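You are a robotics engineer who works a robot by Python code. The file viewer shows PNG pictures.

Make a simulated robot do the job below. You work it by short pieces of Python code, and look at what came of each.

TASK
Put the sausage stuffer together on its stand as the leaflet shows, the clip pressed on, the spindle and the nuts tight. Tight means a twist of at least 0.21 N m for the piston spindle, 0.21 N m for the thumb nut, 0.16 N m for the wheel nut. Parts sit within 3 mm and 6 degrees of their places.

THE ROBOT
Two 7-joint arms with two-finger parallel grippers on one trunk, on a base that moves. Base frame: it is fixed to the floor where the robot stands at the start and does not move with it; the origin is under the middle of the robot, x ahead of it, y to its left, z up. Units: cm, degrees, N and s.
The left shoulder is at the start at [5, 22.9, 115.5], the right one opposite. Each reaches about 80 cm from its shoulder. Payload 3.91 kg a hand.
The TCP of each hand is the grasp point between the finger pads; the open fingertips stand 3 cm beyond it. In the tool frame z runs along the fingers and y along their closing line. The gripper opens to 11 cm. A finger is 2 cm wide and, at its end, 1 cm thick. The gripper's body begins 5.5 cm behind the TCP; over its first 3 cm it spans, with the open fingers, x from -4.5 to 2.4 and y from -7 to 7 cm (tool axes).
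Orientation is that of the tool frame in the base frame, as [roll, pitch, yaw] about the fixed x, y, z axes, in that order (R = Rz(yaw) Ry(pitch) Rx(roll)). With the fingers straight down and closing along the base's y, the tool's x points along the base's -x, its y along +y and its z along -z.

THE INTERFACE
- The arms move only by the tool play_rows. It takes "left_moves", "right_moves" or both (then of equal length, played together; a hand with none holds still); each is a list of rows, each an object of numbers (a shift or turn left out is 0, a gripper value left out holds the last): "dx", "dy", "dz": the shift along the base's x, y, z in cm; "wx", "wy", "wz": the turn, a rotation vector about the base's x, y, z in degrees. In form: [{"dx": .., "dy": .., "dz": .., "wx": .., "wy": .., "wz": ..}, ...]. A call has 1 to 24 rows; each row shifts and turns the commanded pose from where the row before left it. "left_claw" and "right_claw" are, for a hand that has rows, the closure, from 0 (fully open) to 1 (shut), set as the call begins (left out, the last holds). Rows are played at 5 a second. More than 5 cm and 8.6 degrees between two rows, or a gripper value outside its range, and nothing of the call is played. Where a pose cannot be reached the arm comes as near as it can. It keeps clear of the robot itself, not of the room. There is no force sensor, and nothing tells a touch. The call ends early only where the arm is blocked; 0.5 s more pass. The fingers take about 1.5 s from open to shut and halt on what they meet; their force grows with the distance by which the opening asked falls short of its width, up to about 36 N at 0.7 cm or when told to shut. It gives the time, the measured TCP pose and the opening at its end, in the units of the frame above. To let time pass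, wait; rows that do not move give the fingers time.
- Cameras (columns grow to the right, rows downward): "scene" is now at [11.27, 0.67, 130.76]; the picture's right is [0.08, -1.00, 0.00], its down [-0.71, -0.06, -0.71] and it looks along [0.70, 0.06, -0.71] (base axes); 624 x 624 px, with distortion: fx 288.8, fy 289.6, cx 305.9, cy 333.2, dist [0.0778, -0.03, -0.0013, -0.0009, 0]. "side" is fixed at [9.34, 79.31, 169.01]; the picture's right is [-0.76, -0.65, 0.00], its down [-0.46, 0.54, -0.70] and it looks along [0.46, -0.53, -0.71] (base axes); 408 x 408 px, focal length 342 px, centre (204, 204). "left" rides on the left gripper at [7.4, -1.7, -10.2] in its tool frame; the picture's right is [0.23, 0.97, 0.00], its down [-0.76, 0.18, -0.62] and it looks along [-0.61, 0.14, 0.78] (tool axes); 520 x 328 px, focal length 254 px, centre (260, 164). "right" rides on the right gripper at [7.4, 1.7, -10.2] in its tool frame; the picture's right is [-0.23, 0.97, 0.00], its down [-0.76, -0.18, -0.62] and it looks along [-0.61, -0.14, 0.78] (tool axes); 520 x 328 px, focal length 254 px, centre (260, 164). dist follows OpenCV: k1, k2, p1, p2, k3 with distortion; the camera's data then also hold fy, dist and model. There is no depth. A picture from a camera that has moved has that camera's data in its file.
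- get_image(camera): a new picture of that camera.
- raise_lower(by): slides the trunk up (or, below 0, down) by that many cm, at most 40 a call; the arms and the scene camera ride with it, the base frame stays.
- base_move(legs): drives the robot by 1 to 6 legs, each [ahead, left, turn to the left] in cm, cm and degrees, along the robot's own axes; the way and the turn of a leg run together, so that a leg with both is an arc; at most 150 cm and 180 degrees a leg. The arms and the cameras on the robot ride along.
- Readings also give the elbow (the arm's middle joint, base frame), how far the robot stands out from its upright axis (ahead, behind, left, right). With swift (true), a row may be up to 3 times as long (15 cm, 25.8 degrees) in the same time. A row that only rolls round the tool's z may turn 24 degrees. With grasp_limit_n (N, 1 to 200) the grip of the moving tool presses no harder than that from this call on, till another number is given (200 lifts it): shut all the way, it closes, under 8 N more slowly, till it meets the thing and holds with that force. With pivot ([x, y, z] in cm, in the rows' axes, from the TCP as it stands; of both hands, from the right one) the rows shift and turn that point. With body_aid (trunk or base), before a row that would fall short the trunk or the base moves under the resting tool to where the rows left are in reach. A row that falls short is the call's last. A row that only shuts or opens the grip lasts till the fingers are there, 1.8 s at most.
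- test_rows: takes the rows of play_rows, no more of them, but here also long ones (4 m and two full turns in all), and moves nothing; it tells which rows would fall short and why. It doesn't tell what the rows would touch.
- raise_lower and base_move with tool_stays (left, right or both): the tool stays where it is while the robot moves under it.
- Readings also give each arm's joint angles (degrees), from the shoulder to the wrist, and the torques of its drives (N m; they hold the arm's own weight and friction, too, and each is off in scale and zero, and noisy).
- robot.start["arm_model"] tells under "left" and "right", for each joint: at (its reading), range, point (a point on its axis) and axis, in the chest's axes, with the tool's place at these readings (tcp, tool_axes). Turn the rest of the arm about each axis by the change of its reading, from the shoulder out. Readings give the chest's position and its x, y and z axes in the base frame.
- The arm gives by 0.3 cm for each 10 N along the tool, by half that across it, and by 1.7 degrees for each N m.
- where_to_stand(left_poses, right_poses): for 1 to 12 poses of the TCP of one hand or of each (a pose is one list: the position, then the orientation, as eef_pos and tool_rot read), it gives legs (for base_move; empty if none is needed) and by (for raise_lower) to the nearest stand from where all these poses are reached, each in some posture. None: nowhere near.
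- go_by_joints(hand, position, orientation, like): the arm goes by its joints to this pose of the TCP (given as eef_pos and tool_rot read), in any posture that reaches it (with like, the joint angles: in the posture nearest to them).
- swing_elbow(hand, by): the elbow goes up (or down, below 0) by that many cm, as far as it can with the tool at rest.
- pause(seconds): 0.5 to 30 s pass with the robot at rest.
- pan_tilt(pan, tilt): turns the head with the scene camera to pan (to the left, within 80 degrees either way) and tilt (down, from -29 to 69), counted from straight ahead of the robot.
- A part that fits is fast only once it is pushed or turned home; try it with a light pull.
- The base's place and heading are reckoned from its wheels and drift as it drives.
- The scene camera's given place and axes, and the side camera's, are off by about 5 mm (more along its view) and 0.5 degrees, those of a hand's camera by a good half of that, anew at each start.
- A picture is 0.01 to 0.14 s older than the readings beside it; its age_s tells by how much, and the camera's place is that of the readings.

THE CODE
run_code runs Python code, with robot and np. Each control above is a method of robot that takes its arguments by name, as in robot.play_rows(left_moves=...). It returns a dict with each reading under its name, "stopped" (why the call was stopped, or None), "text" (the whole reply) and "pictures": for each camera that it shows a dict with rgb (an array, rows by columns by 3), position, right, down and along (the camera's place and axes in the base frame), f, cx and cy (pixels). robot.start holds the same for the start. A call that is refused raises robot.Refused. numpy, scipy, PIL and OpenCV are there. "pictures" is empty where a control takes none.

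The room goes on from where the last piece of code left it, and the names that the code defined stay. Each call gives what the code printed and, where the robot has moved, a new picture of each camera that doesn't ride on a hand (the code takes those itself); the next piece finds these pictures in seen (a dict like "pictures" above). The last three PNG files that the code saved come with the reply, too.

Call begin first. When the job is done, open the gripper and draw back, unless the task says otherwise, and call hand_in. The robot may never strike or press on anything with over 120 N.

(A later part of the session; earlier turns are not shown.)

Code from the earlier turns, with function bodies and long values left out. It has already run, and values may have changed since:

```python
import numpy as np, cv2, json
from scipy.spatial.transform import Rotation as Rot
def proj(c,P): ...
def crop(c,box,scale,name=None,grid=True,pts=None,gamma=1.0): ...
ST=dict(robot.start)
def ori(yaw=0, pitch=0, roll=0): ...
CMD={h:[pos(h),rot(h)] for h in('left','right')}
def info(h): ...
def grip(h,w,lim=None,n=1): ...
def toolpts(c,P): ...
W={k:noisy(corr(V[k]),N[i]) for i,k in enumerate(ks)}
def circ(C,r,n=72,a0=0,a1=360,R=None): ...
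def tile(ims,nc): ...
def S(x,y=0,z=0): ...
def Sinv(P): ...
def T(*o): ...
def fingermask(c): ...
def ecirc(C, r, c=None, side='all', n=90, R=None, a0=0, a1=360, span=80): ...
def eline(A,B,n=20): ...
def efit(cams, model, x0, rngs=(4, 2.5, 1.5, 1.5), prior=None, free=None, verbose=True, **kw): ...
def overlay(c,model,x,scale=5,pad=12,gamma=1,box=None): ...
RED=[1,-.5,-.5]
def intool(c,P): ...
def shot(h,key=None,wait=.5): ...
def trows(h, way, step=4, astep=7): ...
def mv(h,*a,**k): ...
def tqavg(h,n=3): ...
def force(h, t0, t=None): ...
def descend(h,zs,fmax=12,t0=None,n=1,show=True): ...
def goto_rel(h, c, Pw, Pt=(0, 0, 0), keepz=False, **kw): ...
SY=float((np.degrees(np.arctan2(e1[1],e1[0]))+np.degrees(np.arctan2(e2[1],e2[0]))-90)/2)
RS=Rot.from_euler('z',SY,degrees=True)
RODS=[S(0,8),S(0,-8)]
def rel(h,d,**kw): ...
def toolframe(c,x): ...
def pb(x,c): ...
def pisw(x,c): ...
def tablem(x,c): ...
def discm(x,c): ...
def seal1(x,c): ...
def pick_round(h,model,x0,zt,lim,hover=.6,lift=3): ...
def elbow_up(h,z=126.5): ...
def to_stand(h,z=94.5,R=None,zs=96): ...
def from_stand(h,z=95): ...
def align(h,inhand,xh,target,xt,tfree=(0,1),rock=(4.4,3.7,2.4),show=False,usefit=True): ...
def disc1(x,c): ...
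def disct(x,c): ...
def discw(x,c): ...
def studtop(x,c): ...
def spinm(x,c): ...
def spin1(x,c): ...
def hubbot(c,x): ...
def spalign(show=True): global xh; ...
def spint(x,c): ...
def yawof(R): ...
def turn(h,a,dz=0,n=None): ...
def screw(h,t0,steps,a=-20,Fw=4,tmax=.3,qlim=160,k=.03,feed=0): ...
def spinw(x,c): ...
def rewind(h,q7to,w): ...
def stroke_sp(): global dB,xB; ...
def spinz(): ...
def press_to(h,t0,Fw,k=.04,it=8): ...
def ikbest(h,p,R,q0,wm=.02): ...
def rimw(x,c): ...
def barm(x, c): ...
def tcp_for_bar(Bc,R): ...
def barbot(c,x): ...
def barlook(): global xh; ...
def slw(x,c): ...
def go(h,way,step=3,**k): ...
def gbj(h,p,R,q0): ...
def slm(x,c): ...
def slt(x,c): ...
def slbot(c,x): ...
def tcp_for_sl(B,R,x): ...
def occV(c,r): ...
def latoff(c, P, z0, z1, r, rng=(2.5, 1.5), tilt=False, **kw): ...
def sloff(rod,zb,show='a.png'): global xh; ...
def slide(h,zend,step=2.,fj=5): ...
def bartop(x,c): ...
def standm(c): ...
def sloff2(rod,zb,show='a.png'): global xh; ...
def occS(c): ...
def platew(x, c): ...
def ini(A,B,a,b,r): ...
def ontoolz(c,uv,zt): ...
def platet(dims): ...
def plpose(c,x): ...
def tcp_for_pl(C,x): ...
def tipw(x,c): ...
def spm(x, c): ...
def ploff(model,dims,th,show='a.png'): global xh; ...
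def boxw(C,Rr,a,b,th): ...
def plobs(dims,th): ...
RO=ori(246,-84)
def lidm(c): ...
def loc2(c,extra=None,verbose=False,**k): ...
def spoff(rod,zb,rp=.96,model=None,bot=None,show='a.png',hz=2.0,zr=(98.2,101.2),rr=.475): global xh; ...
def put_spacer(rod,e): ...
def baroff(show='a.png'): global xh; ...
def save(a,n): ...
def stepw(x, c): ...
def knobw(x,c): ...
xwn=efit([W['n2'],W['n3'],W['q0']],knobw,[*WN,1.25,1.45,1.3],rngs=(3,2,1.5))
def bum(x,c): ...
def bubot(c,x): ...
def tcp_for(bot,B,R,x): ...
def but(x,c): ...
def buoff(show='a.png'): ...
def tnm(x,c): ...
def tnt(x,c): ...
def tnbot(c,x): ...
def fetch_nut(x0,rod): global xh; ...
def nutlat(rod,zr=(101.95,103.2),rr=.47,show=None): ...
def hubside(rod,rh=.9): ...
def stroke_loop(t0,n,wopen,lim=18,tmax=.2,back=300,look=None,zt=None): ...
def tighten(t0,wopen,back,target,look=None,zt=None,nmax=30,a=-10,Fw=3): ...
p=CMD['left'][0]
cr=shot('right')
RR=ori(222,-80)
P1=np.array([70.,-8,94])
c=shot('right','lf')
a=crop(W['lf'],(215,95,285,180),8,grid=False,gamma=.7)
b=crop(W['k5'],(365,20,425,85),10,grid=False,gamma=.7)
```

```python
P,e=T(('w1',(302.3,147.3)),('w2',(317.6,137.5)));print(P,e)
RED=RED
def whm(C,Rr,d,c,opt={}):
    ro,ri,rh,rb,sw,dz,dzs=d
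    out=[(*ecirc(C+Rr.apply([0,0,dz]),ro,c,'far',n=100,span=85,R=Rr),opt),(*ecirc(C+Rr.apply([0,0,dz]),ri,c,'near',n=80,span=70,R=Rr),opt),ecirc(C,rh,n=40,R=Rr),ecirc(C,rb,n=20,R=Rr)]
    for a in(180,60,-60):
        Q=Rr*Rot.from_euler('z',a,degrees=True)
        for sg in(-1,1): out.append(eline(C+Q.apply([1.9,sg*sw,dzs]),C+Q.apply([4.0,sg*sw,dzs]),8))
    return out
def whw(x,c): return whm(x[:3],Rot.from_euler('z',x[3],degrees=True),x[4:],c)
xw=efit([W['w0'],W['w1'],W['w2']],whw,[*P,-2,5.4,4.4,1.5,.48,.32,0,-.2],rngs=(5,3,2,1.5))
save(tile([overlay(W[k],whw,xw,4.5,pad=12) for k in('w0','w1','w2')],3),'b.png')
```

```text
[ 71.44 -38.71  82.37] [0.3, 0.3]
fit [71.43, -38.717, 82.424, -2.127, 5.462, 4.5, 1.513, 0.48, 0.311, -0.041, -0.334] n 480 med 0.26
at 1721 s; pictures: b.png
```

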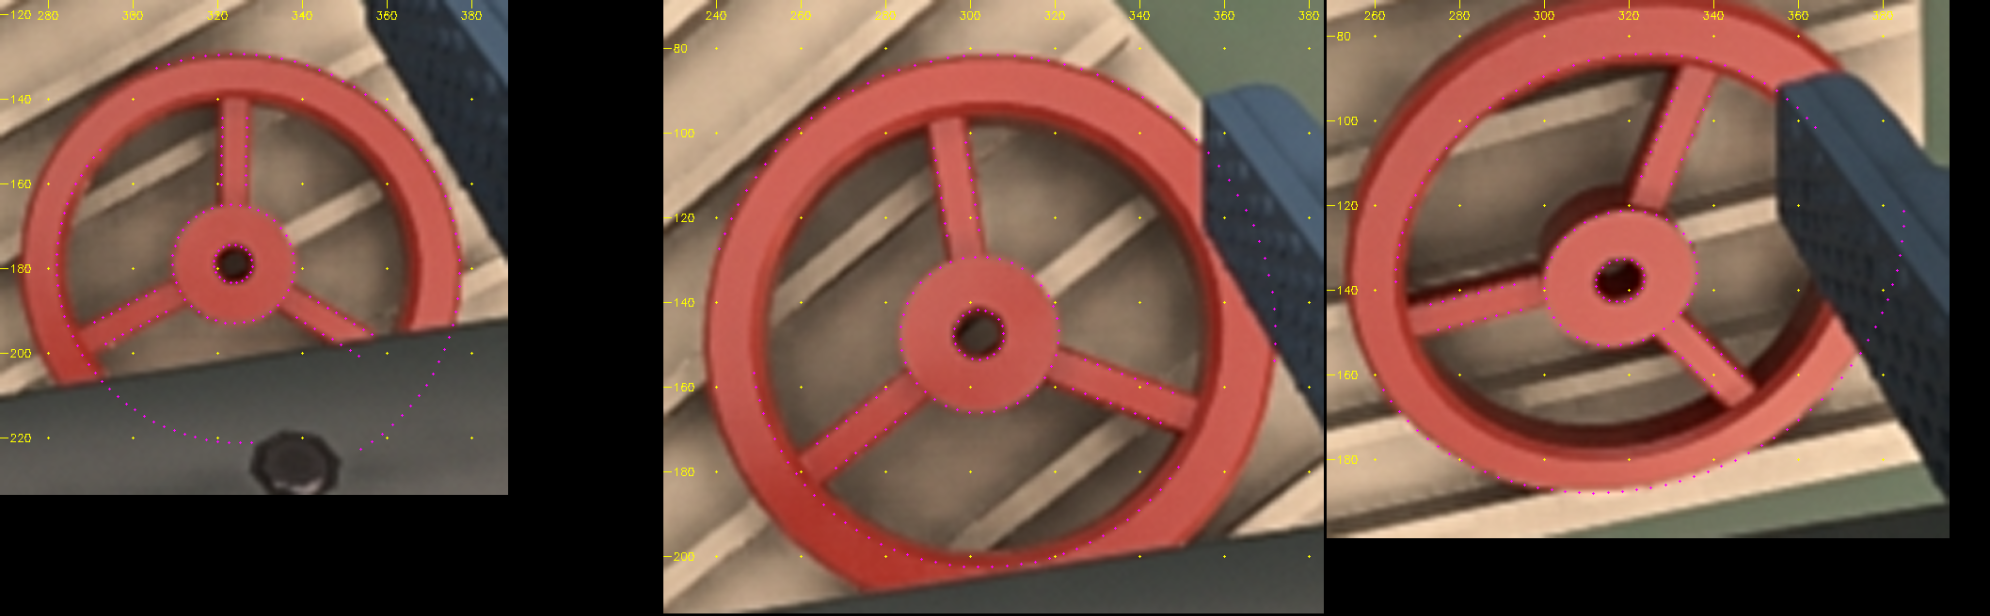

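```python
WD=xw[4:].copy();ang=120+xw[3];u=np.array([np.cos(np.radians(ang)),np.sin(np.radians(ang)),0]);RW=ori(ang+90)
G=xw[:3]+4.85*u
print(trows('right',[([G[0],G[1],89],RW),([G[0],G[1],84.4],RW)]))
go('right',[([G[0],G[1],89],RW)]);grip('right',2.6)
c=shot('right');xw2=efit([c],whw,xw,rngs=(4,2.5,1.5),free=[0,1,2,3]);print(intool(c,xw2[:3]))
goto_rel('right',c,xw2[:3],(0,4.85,3.6),step=1)
c=shot('right');xw2=efit([c],whw,xw2,rngs=(3,2,1.5),free=[0,1,2,3]);print(intool(c,xw2[:3]),yawof(c['R']));info('right')
save(overlay(c,whw,xw2,4,box=(200,0,480,220)),'a.png')
```

```text
every row is in reach
fit [71.4, -38.764, 82.419, -2.217, 5.462, 4.5, 1.513, 0.48, 0.311, -0.041, -0.334] n 170 med 0.23
[0.14 4.74 6.64]
fit [71.399, -38.73, 82.477, -2.162, 5.462, 4.5, 1.513, 0.48, 0.311, -0.041, -0.334] n 162 med 0.29
[0.03 4.9  3.49] -152.11476257781533
right [ 69.13 -34.45  85.91] [180.    0.2  27.9] w 2.6 q [64.4, 46.8, -85.7, 58.5, -97.7, 68.7, -15.8] tq [19.37, 5.08, 3.55, 0.53, -0.01, 0.06, 0.03]
at 1728 s; pictures: scene, side, a.png
```

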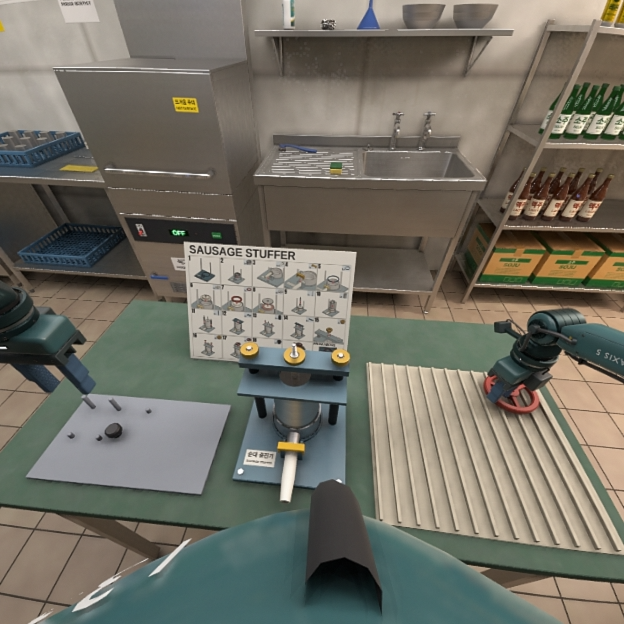

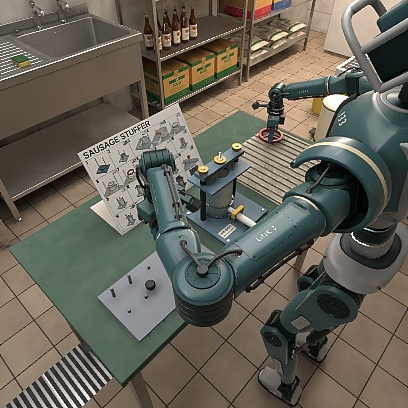

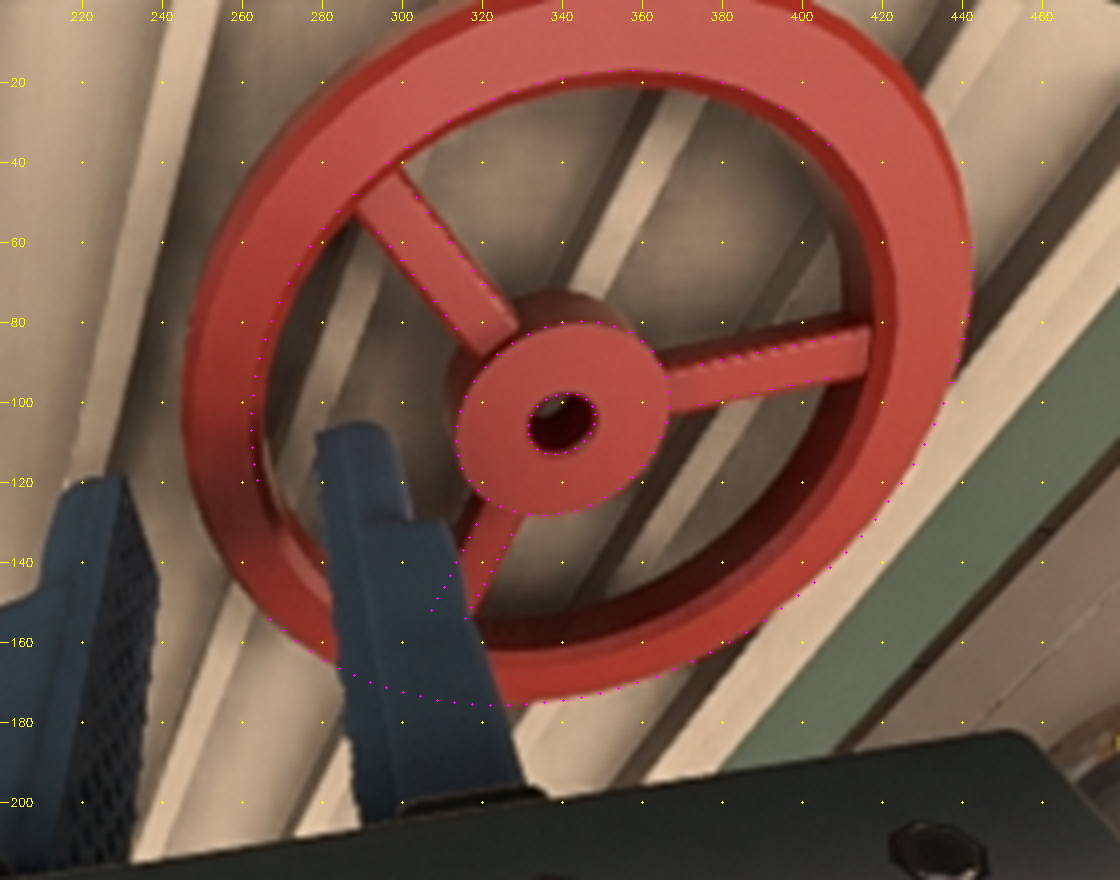

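```python
t0=tqavg('right',2);goto_rel('right',c,xw2[:3],(0,4.85,1.95),step=.4)
c=shot('right');xw2=efit([c],whw,xw2,rngs=(3,2,1.5),free=[0,1,2,3]);print(intool(c,xw2[:3]),force('right',t0))
print(grip('right',0,lim=6,n=4),grip('right',0,lim=200,n=2))
RW0=ori(210)
def whpose(c,x): return toolpts(c,x[:3]),c['R']*Rot.from_euler('xyz',x[3:6],degrees=True)*RW0.inv()
def wht(x,c): return whm(*whpose(c,x),WD,c)
c=shot('right');xh=efit([c],wht,[*intool(c,xw2[:3]),0,0,0],rngs=(4,2.5,1.5))
rel('right',[0,0,2.5],step=.7);c=shot('right');xh=efit([c],wht,xh,rngs=(4,2.5,1.5));info('right');print(whpose(c,xh)[1].as_rotvec(degrees=True))
save(overlay(c,wht,xh,4,box=(200,0,480,220)),'b.png')
```

```text
fit [71.389, -38.81, 82.519, -2.145, 5.462, 4.5, 1.513, 0.48, 0.311, -0.041, -0.334] n 158 med 0.37
[0.01 4.88 2.04] [ 0.42  0.25 -1.12]
1.23 1.16
fit [0.015, 4.864, 1.962, 0.718, 0.741, 0.737] n 169 med 0.26
fit [0.002, 4.878, 2.002, 0.303, 0.605, 0.577] n 168 med 0.2
right [ 69.07 -34.57  86.97] [-179.9    0.2   27.8] w 1.16 q [65.2, 47.7, -85.3, 59.9, -97.6, 70.0, -15.4] tq [19.62, 4.62, 3.62, 0.59, -0.07, -0.09, 0.02]
[ 0.57 -0.22 -2.75]
at 1735 s; pictures: scene, side, b.png
```

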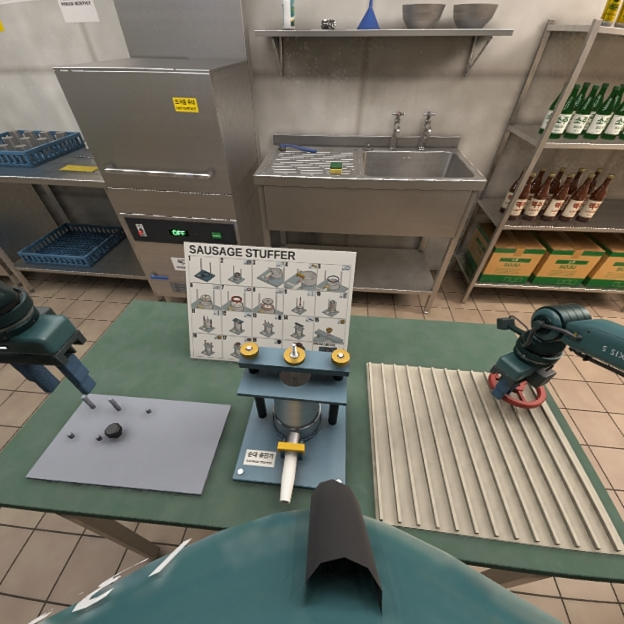

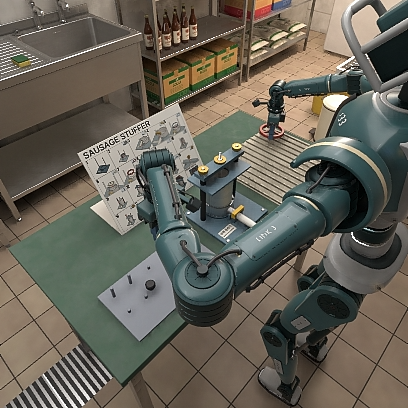

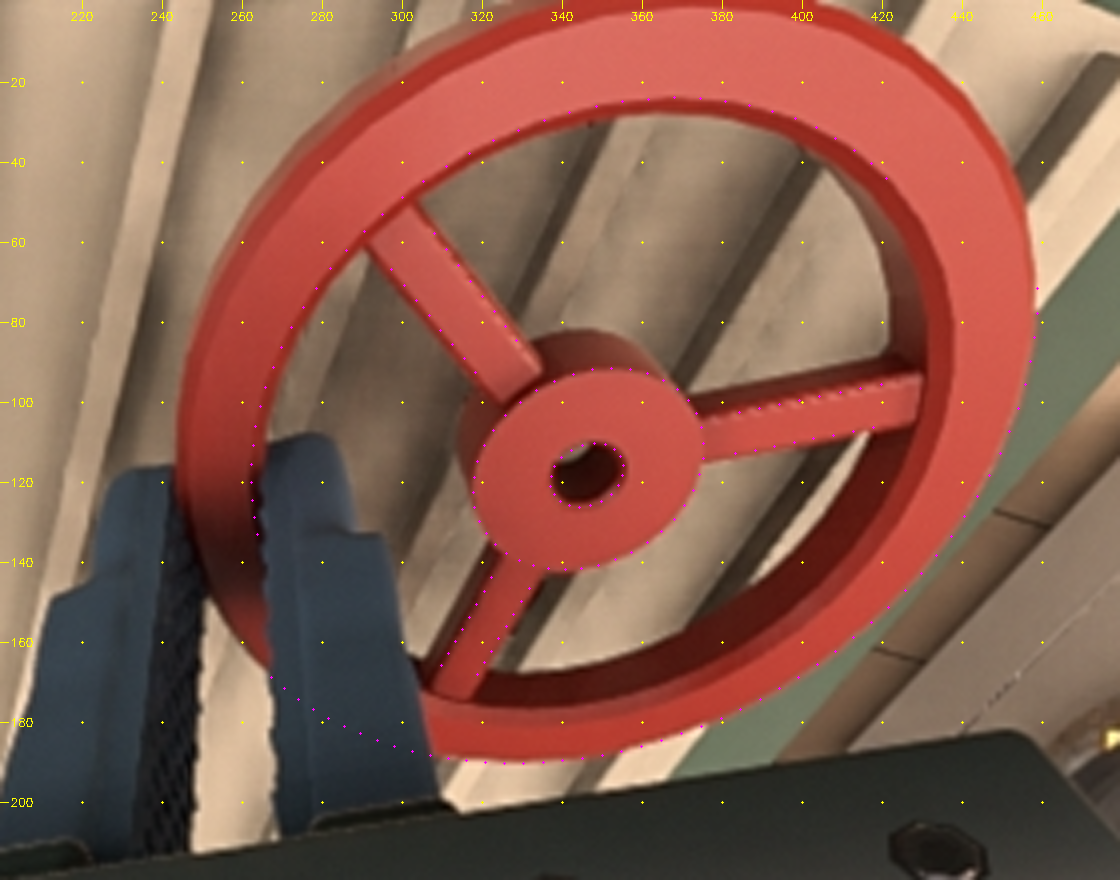

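```python
def tcp_for_wh(C,x):
    R=RS*RW0*Rot.from_euler('xyz',[x[3]*.5,x[4]*.5,x[5]*.5],degrees=True).inv();return np.array(C)-R.apply(x[:3]),R
p,RW=tcp_for_wh(S(0,.05,109.6),xh);q=CMD['right'][0]
print(trows('right',[([q[0]-5,q[1]+4,p[2]],RW),(p,RW),(p-[0,0,5.6],RW)]))
go('right',[([q[0]-5,q[1]+4,p[2]],RW),(p,RW)],step=3);info('right');print(ST['right_elbow'])
c=shot('right','w3');xh=efit([c],wht,xh,rngs=(2,1.5));C,Rr=whpose(c,xh);print(Sinv(C))
save(crop(c,(200,0,480,220),5,pts=proj(c,np.vstack([circ(S(0,.05,105.22),.32,12),circ(S(-.05,.05,102.72),1.9,40),circ(RODS[1]+[0,0,103.65],1.55,30)]))),'a.png')
```

```text
every row is in reach
right [ 58.54  15.22 111.62] [179.6   0.2  27.9] w 1.16 q [90.9, -2.7, -82.7, 78.4, -90.6, 97.7, 53.0] tq [19.71, 0.54, 4.94, 0.05, -0.18, -0.01, 0.08]
[51.98, -13.62, 126.71]
fit [0.004, 4.879, 2.001, 0.797, 0.518, 0.619] n 153 med 0.26
[ -0.21  -0.17 109.77]
at 1742 s; pictures: scene, side, a.png
```

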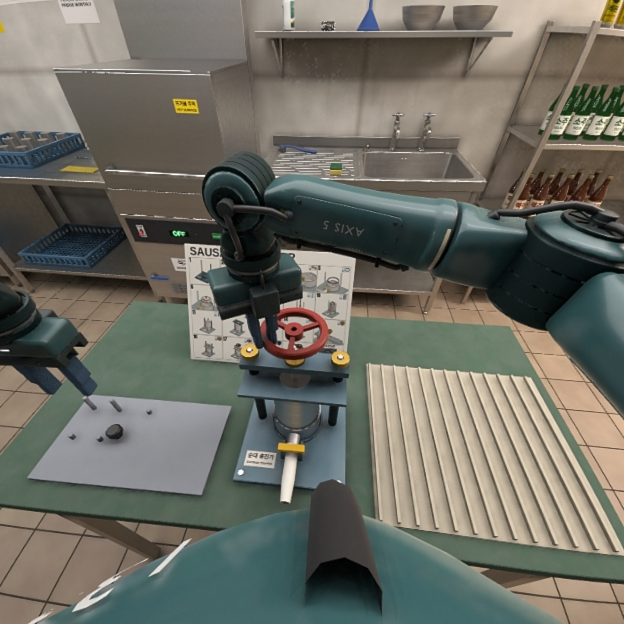

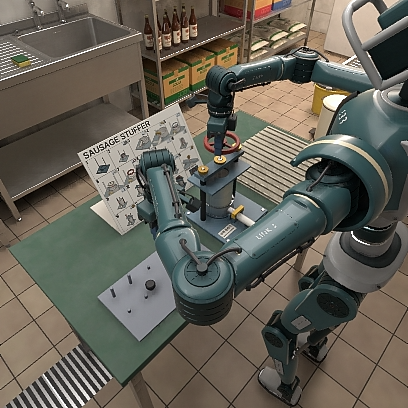

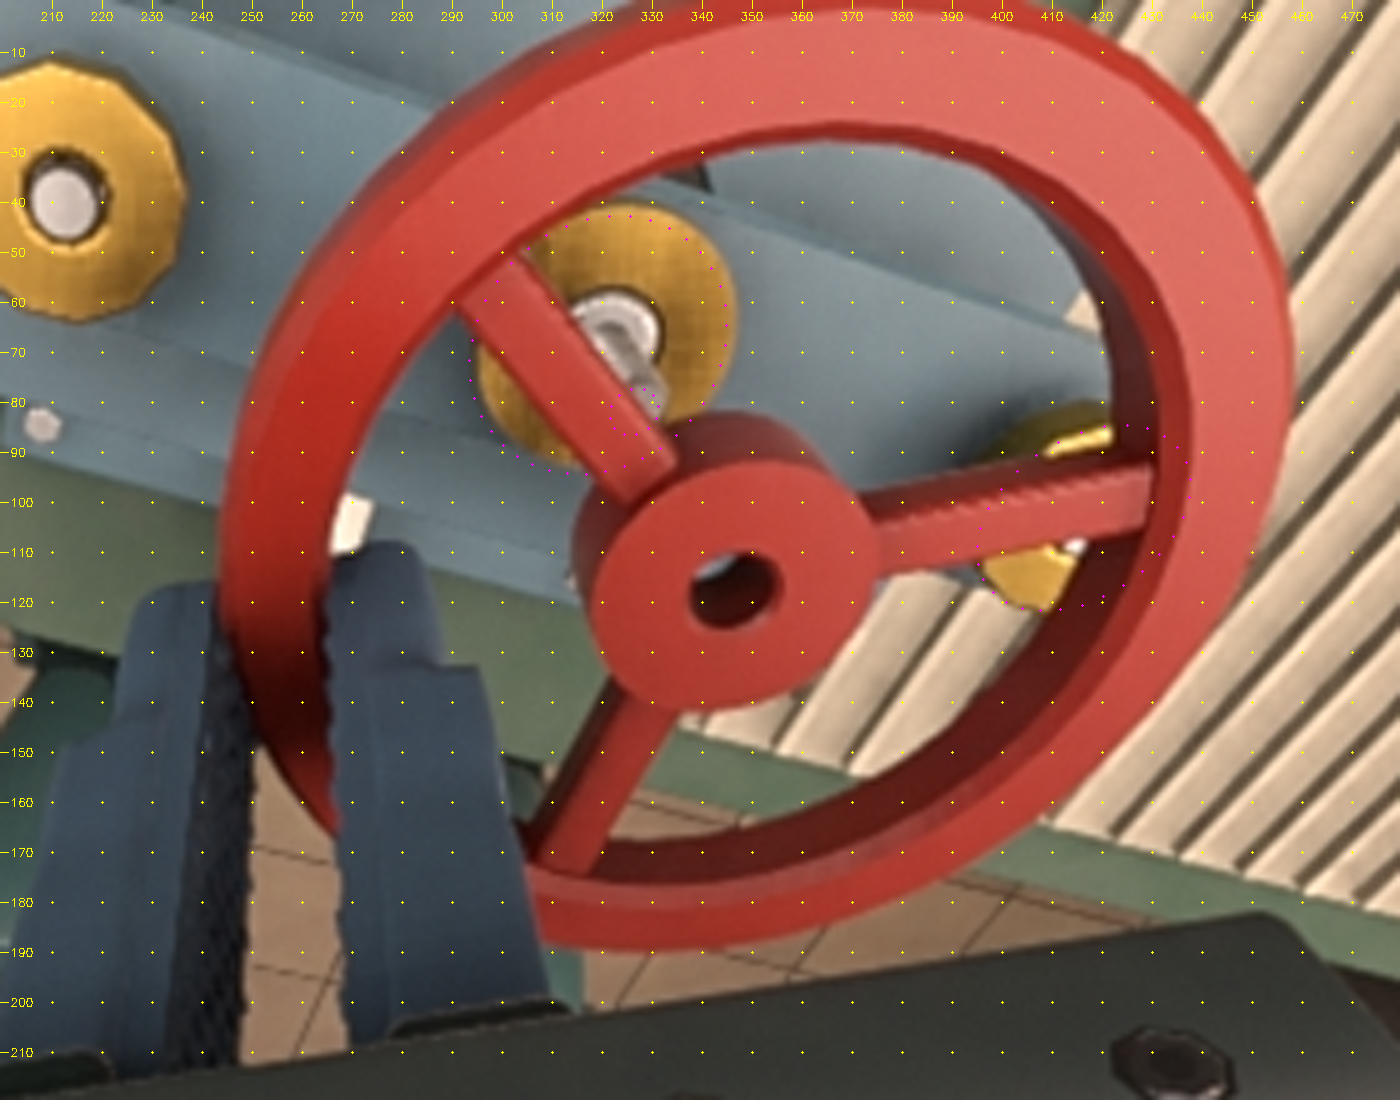

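```python
def whocc(c,x):
    C,Rr=whpose(c,x);H,Wd=c['rgb'].shape[:2];im=c['rgb'].astype(float);m=((im[...,0]>1.55*im[...,1])&(im[...,0]>1.5*im[...,2])&(im[...,1]-im[...,2]<.13*im[...,0]+4)).astype(np.uint8)
    m=cv2.dilate(m,np.ones((5,5),np.uint8))|fingermask(c);return m
def whoff(show='b.png'):
    global xh
    c=shot('right');xh=efit([c],wht,xh,rngs=(2,1.5),verbose=False);C,Rr=whpose(c,xh);B=C+Rr.apply([0,0,-1.2])
    d=dict(c);d['_m']=whocc(c,xh)
    def m(x,c):
        o=np.array([x[0],x[1],x[2]]);P=np.array([x[3],x[4],0])
        return [(*ecirc(RODS[0]+o+[0,0,103.75],.42,n=24),{'pol':-1}),(*ecirc(RODS[1]+o+[0,0,103.75],.42,n=24),{'pol':-1}),ecirc(RODS[0]+o+[0,0,103.62],1.55,c,'far',n=60),ecirc(RODS[1]+o+[0,0,103.62],1.55,c,'far',n=60),ecirc(P+[0,0,102.72+x[2]],1.9,n=80),(*ecirc(P+[0,0,102.8+x[2]],.72,n=30),{'pol':-1})]
    x=efit([d],m,[0,0,0,*S(-.02,.05)[:2]],rngs=(4,2.5,1.5),prior=[.5,.5,.2,1,1],verbose=False)
    e=np.array([B[0]-x[3],B[1]-x[4],0]);print('cam off',np.round(x[:3],2),'bushing',Sinv(np.array([x[3]-x[0],x[4]-x[1],0])),'B',Sinv(B),'B z rel',round(B[2]-x[2],2),'off',RS.inv().apply(e))
    if show: save(overlay(d,lambda _,c:m(x,c),None,5,box=(180,0,480,200)),show)
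    return e
e=whoff(None);rel('right',-e+[0,0,-2.2],step=1);e=whoff(None);rel('right',-e*.7+[0,0,-.7]);e=whoff()
```

```text
cam off [ 0.01 -0.04 -0.01] bushing [0.14 0.01 0.  ] B [ -0.15  -0.16 108.59] B z rel 108.61 off [-0.3  -0.14  0.  ]
cam off [-0.06 -0.09 -0.  ] bushing [0.17 0.06 0.  ] B [  0.13  -0.07 106.35] B z rel 106.36 off [ 0.01 -0.04  0.  ]
cam off [ 0.08 -0.08  0.09] bushing [0.16 0.09 0.  ] B [  0.24  -0.01 105.66] B z rel 105.57 off [-0.   -0.03  0.  ]
at 1745 s; pictures: scene, side, b.png
```

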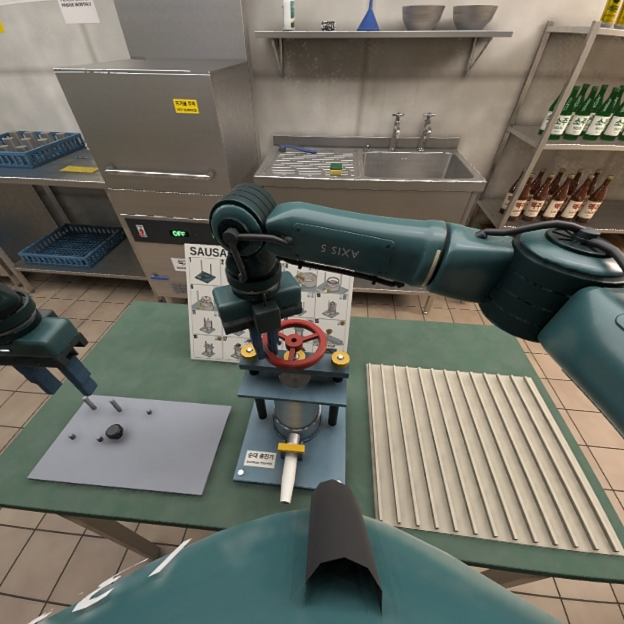

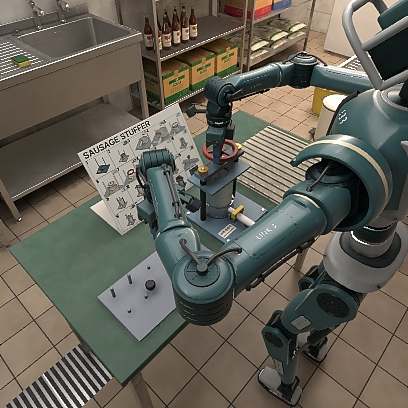

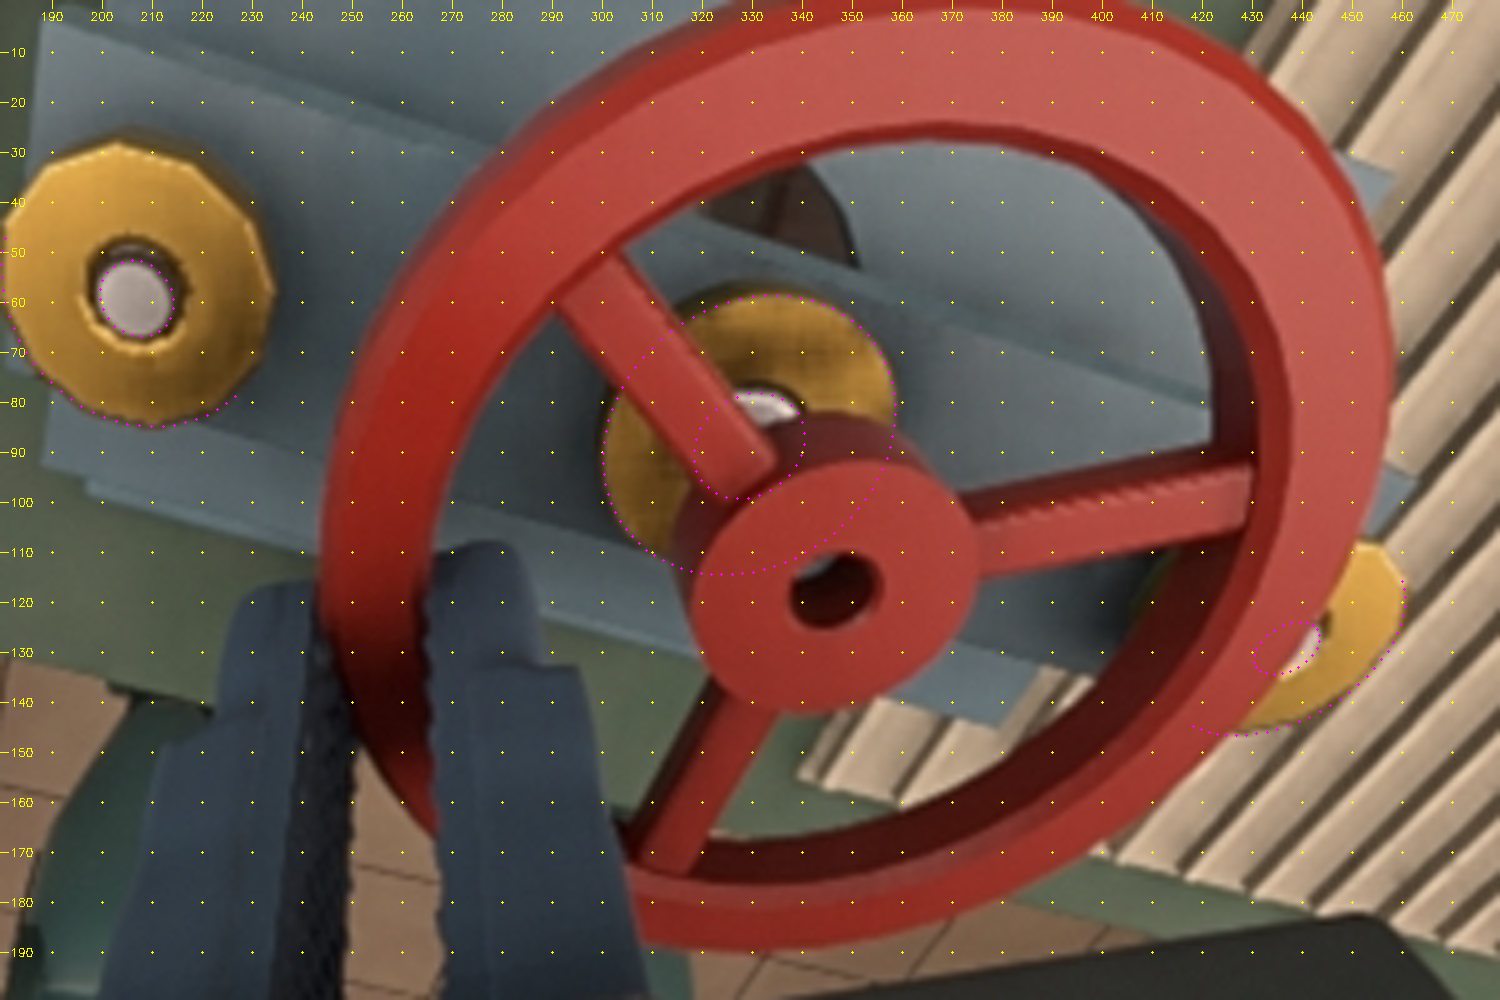

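```python
rel('right',RS.apply([-.04,.01,0]));t0=tqavg('right',2)
hit=descend('right',[-.12]*8,fmax=3.3,t0=t0);print(hit)
e=whoff('a.png');print(xh)
```

```text
cmd [ -2.2    4.44 108.57] meas [ -2.41   4.36 108.75] F [-0.6 -0.6  1.5]
cmd [ -2.2    4.44 108.45] meas [ -2.42   4.22 108.49] F [ 0.  -0.6  0.9]
cmd [ -2.2    4.44 108.33] meas [ -2.44   4.18 108.5 ] F [-0.4 -0.8  2. ]
cmd [ -2.2    4.44 108.21] meas [ -2.44   4.16 108.33] F [ 0.5 -0.8  2. ]
cmd [ -2.2    4.44 108.09] meas [ -2.32   4.28 108.08] F [-0.1 -0.7  0.7]
cmd [ -2.2    4.44 107.97] meas [ -2.38   4.14 107.93] F [-0.6 -0.7  1.4]
cmd [ -2.2    4.44 107.85] meas [ -2.47   4.2  107.91] F [ 1.7 -0.8  2.2]
cmd [ -2.2    4.44 107.73] meas [ -2.33   4.3  107.85] F [-0.2 -1.1  2.1]
False
cam off [ 0.07 -0.05  0.11] bushing [0.15 0.09 0.  ] B [  0.12   0.04 104.59] B z rel 104.48 off [-0.09 -0.    0.  ]
[0.   4.89 2.03 0.63 0.49 0.15]
at 1751 s; pictures: scene, side, a.png
```

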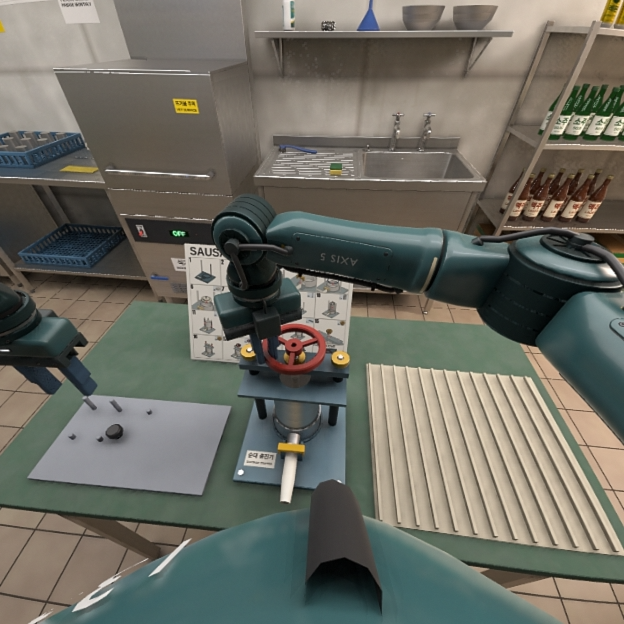

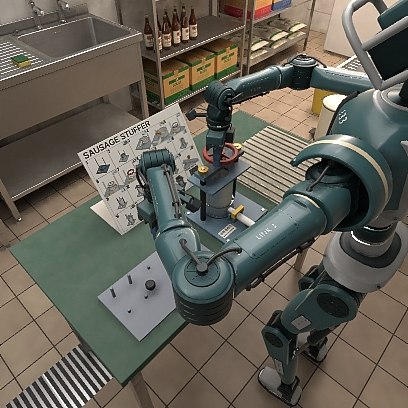

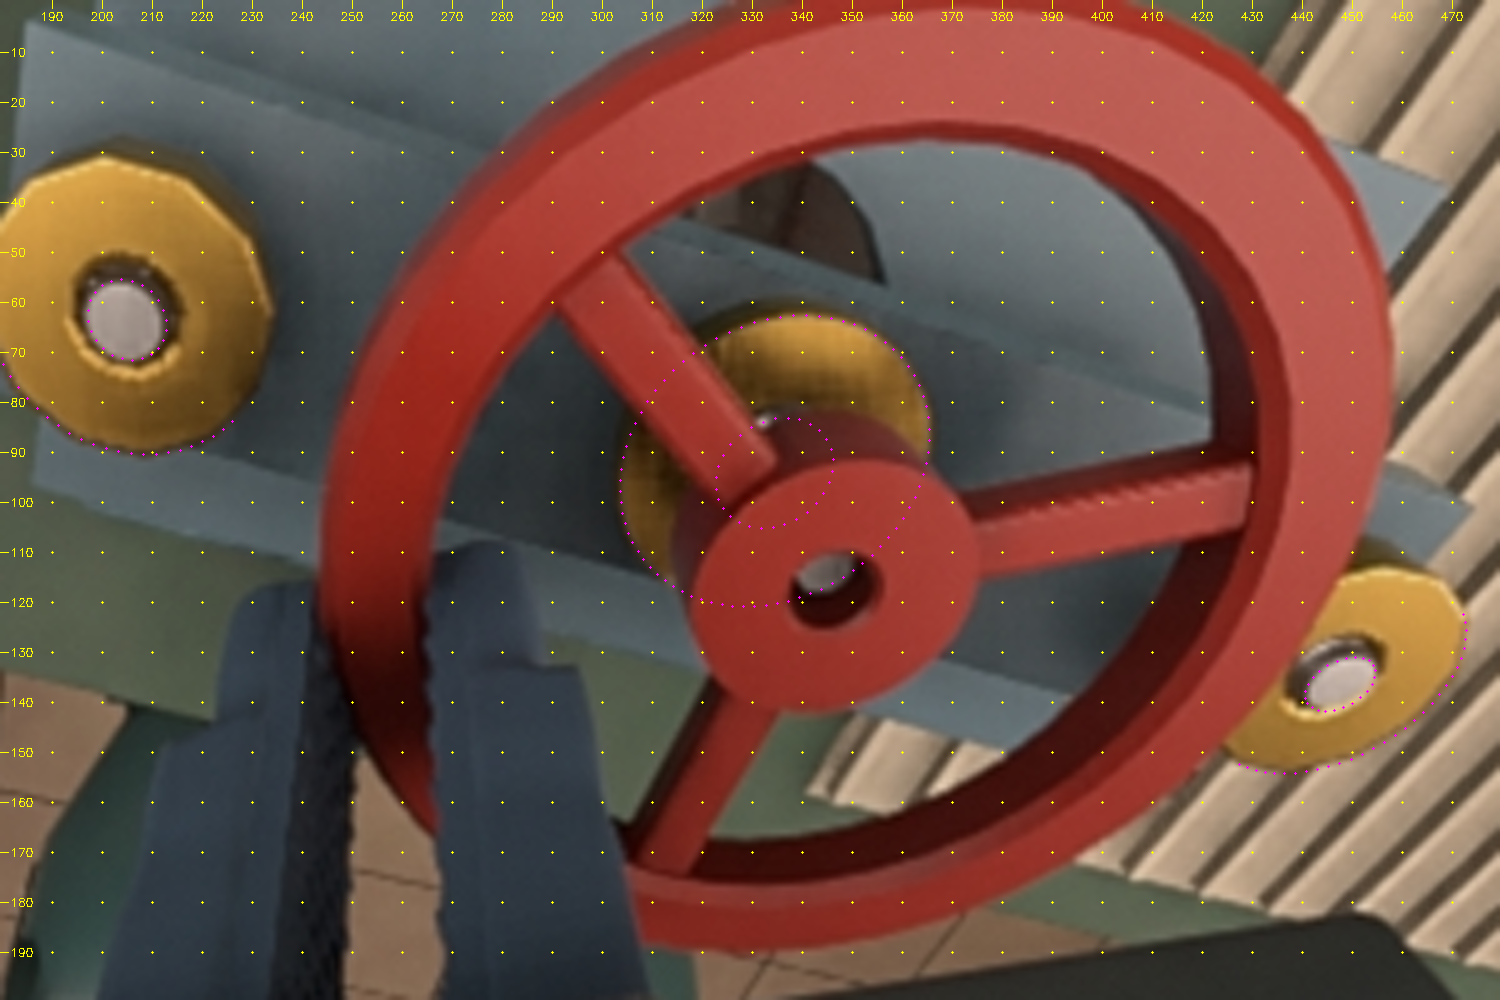

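```python
hit=descend('right',[-.25]*5+[-.12]*8,fmax=4,t0=t0);print(hit)
c=shot('right');xh=efit([c],wht,xh,rngs=(2,1.5));C,Rr=whpose(c,xh);print(Sinv(C),(RS.inv()*Rr).as_rotvec(degrees=True))
if hit and C[2]<104.25:
    rel('right',[0,0,.12]);print(grip('right',2.4,n=3))
    p=CMD['right'][0];go('right',[([p[0],p[1],111],RW)],step=1.5);grip('right',11)
c=shot('right','w5');xws=efit([c],whw,[*C[:2],104,SY,*WD],rngs=(4,2.5,1.5),free=[0,1,2,3]);print(Sinv(xws[:3]),xws[3]-SY)
save(overlay(c,whw,xws,4,box=(180,0,480,200)),'b.png')
```

```text
cmd [ -2.2    4.44 107.48] meas [ -2.59   4.24 107.54] F [ 2.  -0.9  1.1]
cmd [ -2.2    4.44 107.23] meas [ -2.45   4.33 107.31] F [ 2.1 -1.2  1.4]
cmd [ -2.2    4.44 106.98] meas [ -2.41   4.2  106.95] F [ 1.2 -1.3  1.4]
cmd [ -2.2    4.44 106.73] meas [ -2.48   4.19 106.67] F [ 1.7 -1.2  0.7]
cmd [ -2.2    4.44 106.48] meas [ -2.48   4.29 106.51] F [ 2.5 -1.2  1.7]
cmd [ -2.2    4.44 106.36] meas [ -2.44   4.28 106.46] F [ 2.  -1.2  2.2]
cmd [ -2.2    4.44 106.24] meas [ -2.46   4.14 106.2 ] F [ 2.7 -0.8  1.4]
cmd [ -2.2    4.44 106.12] meas [ -2.47   4.18 106.05] F [ 2.5 -0.1  2.3]
cmd [ -2.2    4.44 106.  ] meas [ -2.46   4.18 106.04] F [ 1.5 -1.2  4.9]
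True
fit [0.024, 4.859, 1.976, 0.5, 0.88, -0.633] n 154 med 0.17
[  0.09   0.04 104.17] [ 0.26 -0.77  0.74]
2.36
fit [61.18, 11.057, 104.215, -2.278, 5.462, 4.5, 1.513, 0.48, 0.311, -0.041, -0.334] n 167 med 0.27
[  0.01   0.   104.22] -0.03719006657657875
at 1761 s; pictures: scene, side, b.png
```

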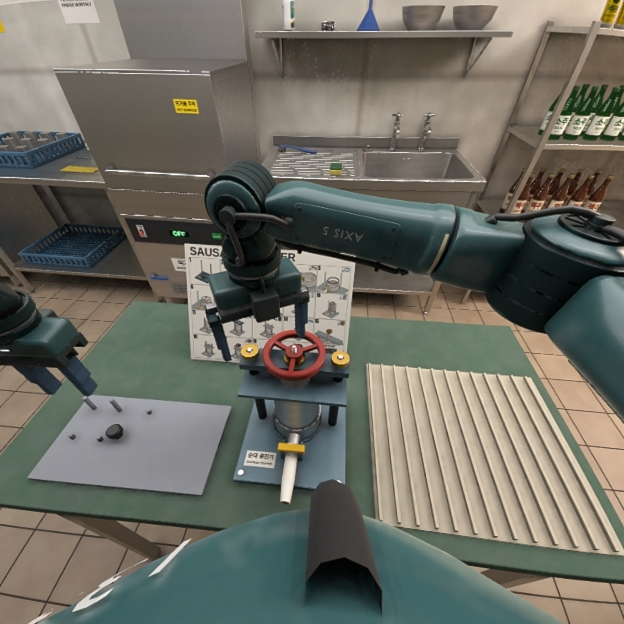

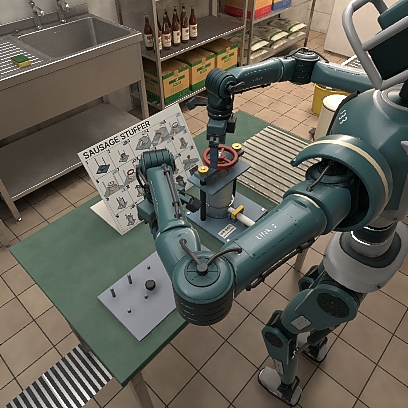

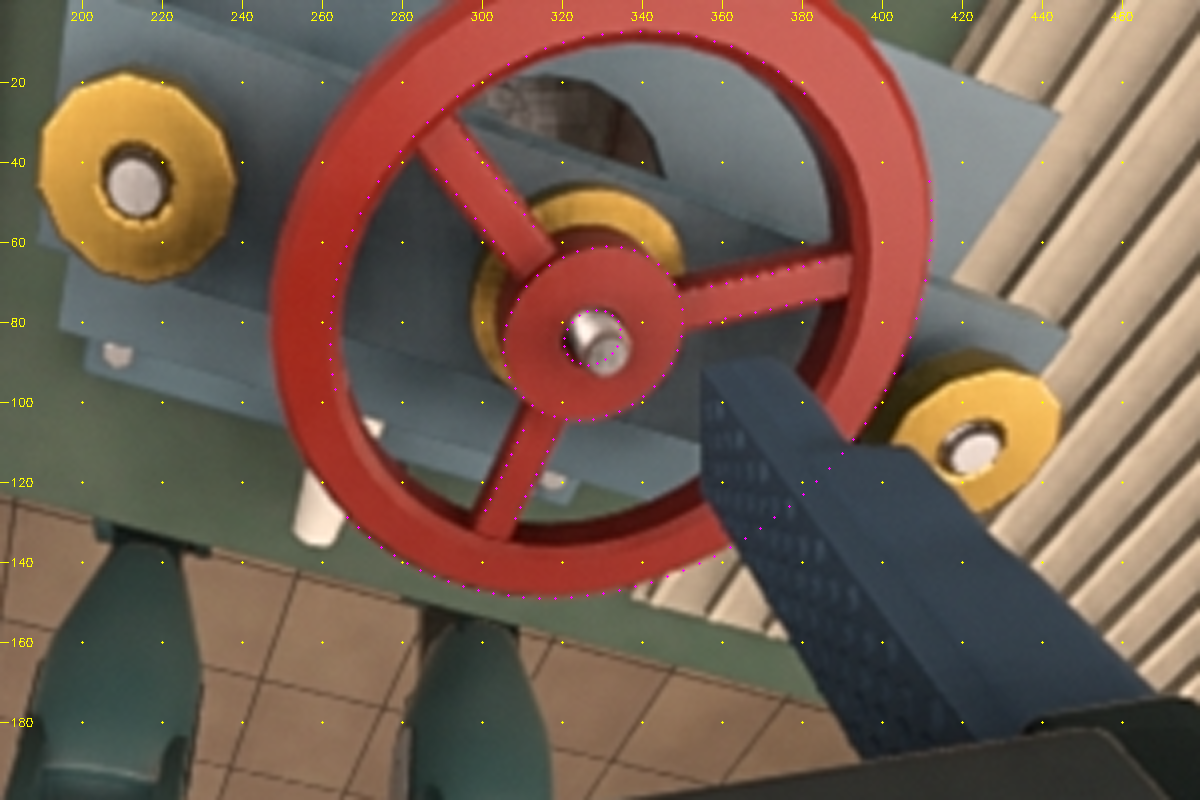

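```python
PO2=S(-8,-22,108.5)
go('right',[(S(-4,-12,113),ori(240,0)),(S(-2,-23,112),ori(258,-30)),(PO2,RO)])
def wnm(x,c):
    C=x[:3];return [ecirc(C,1.235,n=40),ecirc(C-[0,0,1.22],1.52,c,'near',n=40,span=70),ecirc(C-[0,0,.27],1.5,c,'far',n=40,span=70)]
go('left',[([xwn[0],xwn[1],98],ori(0)),([xwn[0],xwn[1],89.5],ori(0))]);grip('left',4.5)
c=shot('left');x=efit([c],wnm,xwn[:3],rngs=(5,3,2,1.5));print(intool(c,x));info('left');cr=shot('right',wait=0)
save(tile([overlay(c,wnm,x,6,pad=35),crop(cr,(195,10,325,120),6)],2),'a.png')
```

```text
fit [55.629, 49.345, 82.507] n 66 med 0.39
[-0.51  0.1   7.2 ]
left [54.99 49.22 89.65] [-179.8    0.2 -179.5] w 4.43 q [58.5, 76.5, -85.4, 97.8, 78.7, -65.1, 24.2] tq [8.23, 5.57, 6.0, 1.01, -0.04, -0.11, -0.03]
at 1770 s; pictures: scene, side, a.png
```

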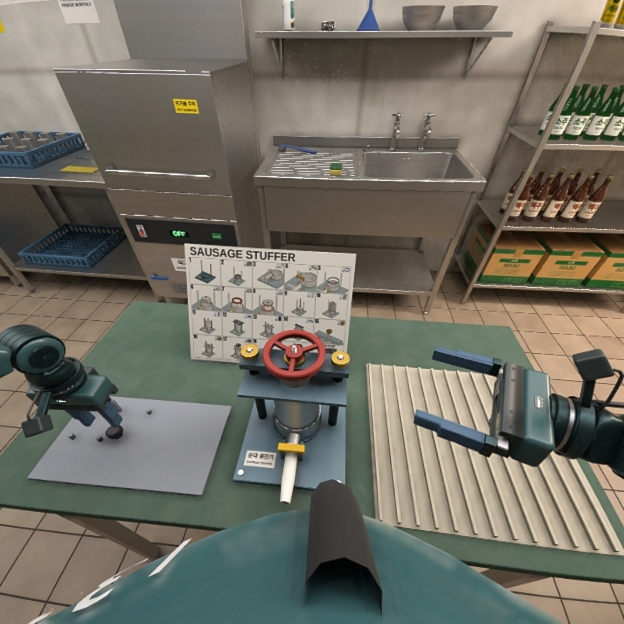

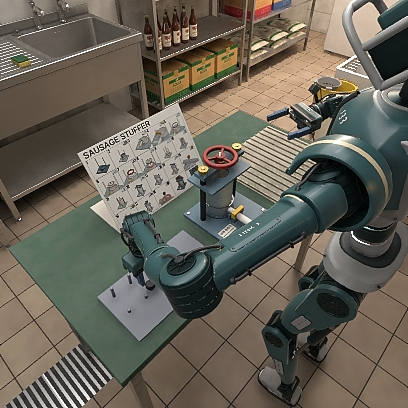

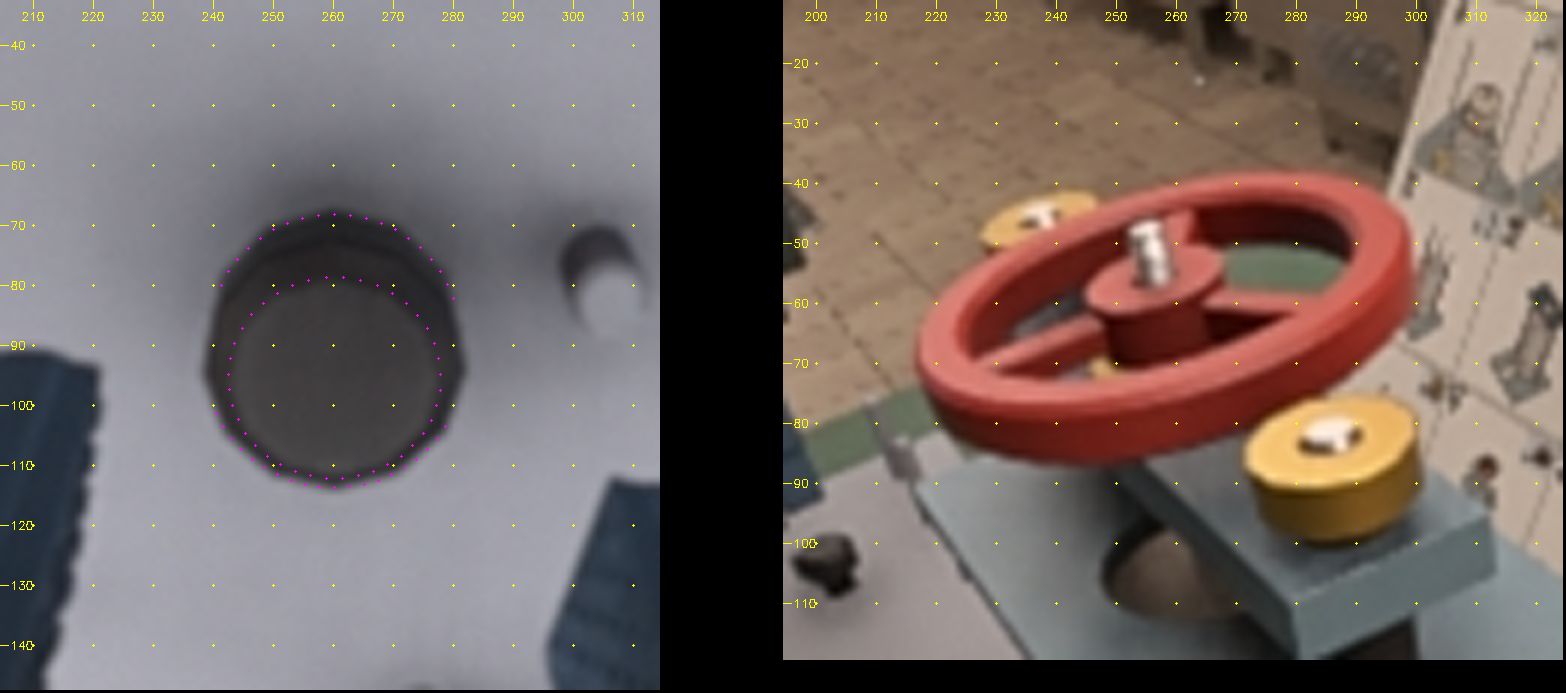

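```python
W['wn']=c
def wnw(x,c):
    C=x[:3];return [ecirc(C,x[3],n=40),ecirc(C-[0,0,x[5]],x[4],c,'near',n=40,span=70),ecirc(C-[0,0,x[6]],x[4],c,'far',n=40,span=70)]
cams=[W[k] for k in('n0','n2','n3','q0','wn')]
xw_=efit(cams,wnw,[*xwn[:3],1.2,1.48,1.22,.27],rngs=(3,2,1.5),prior=[1,1,1,1,1,1,.1])
save(tile([overlay(c_,wnw,xw_,6,pad=14) for c_ in cams],5),'b.png')
```

```text
fit [55.298, 49.277, 83.341, 1.215, 1.427, 1.364, 0.31] n 376 med 0.49
at 1770 s; pictures: b.png
```

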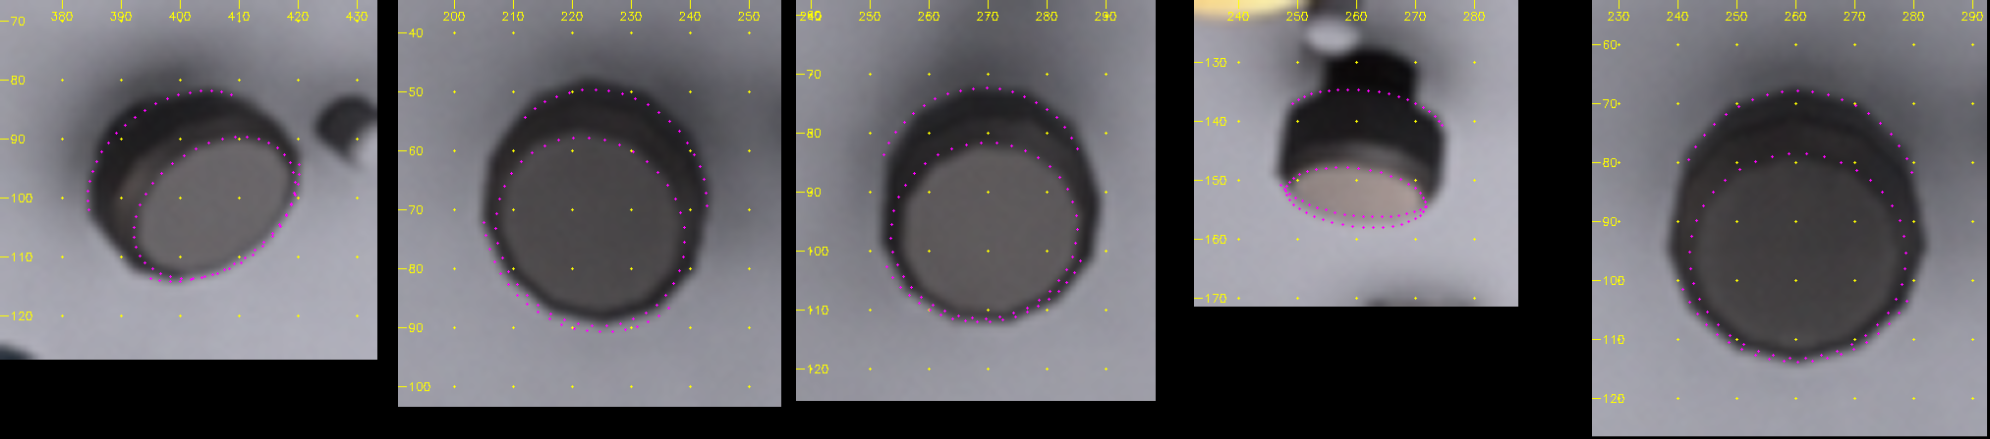

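```python
def wnm(x,c):
    C=x[:3];return [ecirc(C-[0,0,1.36],1.43,c,'near',n=50,span=80),ecirc(C-[0,0,.31],1.43,c,'far',n=50,span=80)]
def wnt(x,c):
    C,Rr=toolframe(c,x);return [ecirc(C+Rr.apply([0,0,-1.36]),1.43,c,'near',n=50,span=60,R=Rr),ecirc(C+Rr.apply([0,0,-.31]),1.43,c,'far',n=50,span=60,R=Rr)]
turn('left',-45);x=xw_[:3].copy()
for zt_ in(3.6,1.72):
    c=shot('left');x=efit([c],wnm,x,rngs=(4,2.5,1.5),free=[0,1]);print(intool(c,x));t0=tqavg('left',1)
    goto_rel('left',c,x,(0,0,zt_),step=.6)
c=shot('left');x=efit([c],wnm,x,rngs=(3,2,1.5),free=[0,1]);print(intool(c,x),force('left',t0))
e=intool(c,x)-[0,0,1.72]
if np.abs(e).max()>.07: goto_rel('left',c,x,(0,0,1.72))
print(grip('left',0,lim=200,n=3));rel('left',[0,0,4],step=1)
c=shot('left');xh=efit([c],wnt,[0,0,1.72,0,0],rngs=(3,2,1.5),free=[0,1]);info('left')
save(overlay(c,wnt,xh,6,pad=30),'a.png')
```

```text
fit [55.285, 49.291, 83.341] n 50 med 0.17
[-0.07  0.11  6.39]
fit [55.306, 49.278, 83.341] n 50 med 0.22
[-0.04  0.06  3.61]
fit [55.252, 49.317, 83.341] n 50 med 0.31
[-0.05 -0.07  1.71] [ 0.17  0.12 -0.33]
2.84
fit [0.083, -0.016, 1.72, 0.0, 0.0] n 44 med 0.29
left [55.25 49.2  89.14] [-179.7    0.1  135.4] w 2.84 q [62.5, 75.9, -90.1, 97.0, 79.6, -64.3, -20.9] tq [8.65, 4.84, 5.97, 0.94, -0.06, -0.06, -0.04]
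at 1779 s; pictures: scene, side, a.png
```

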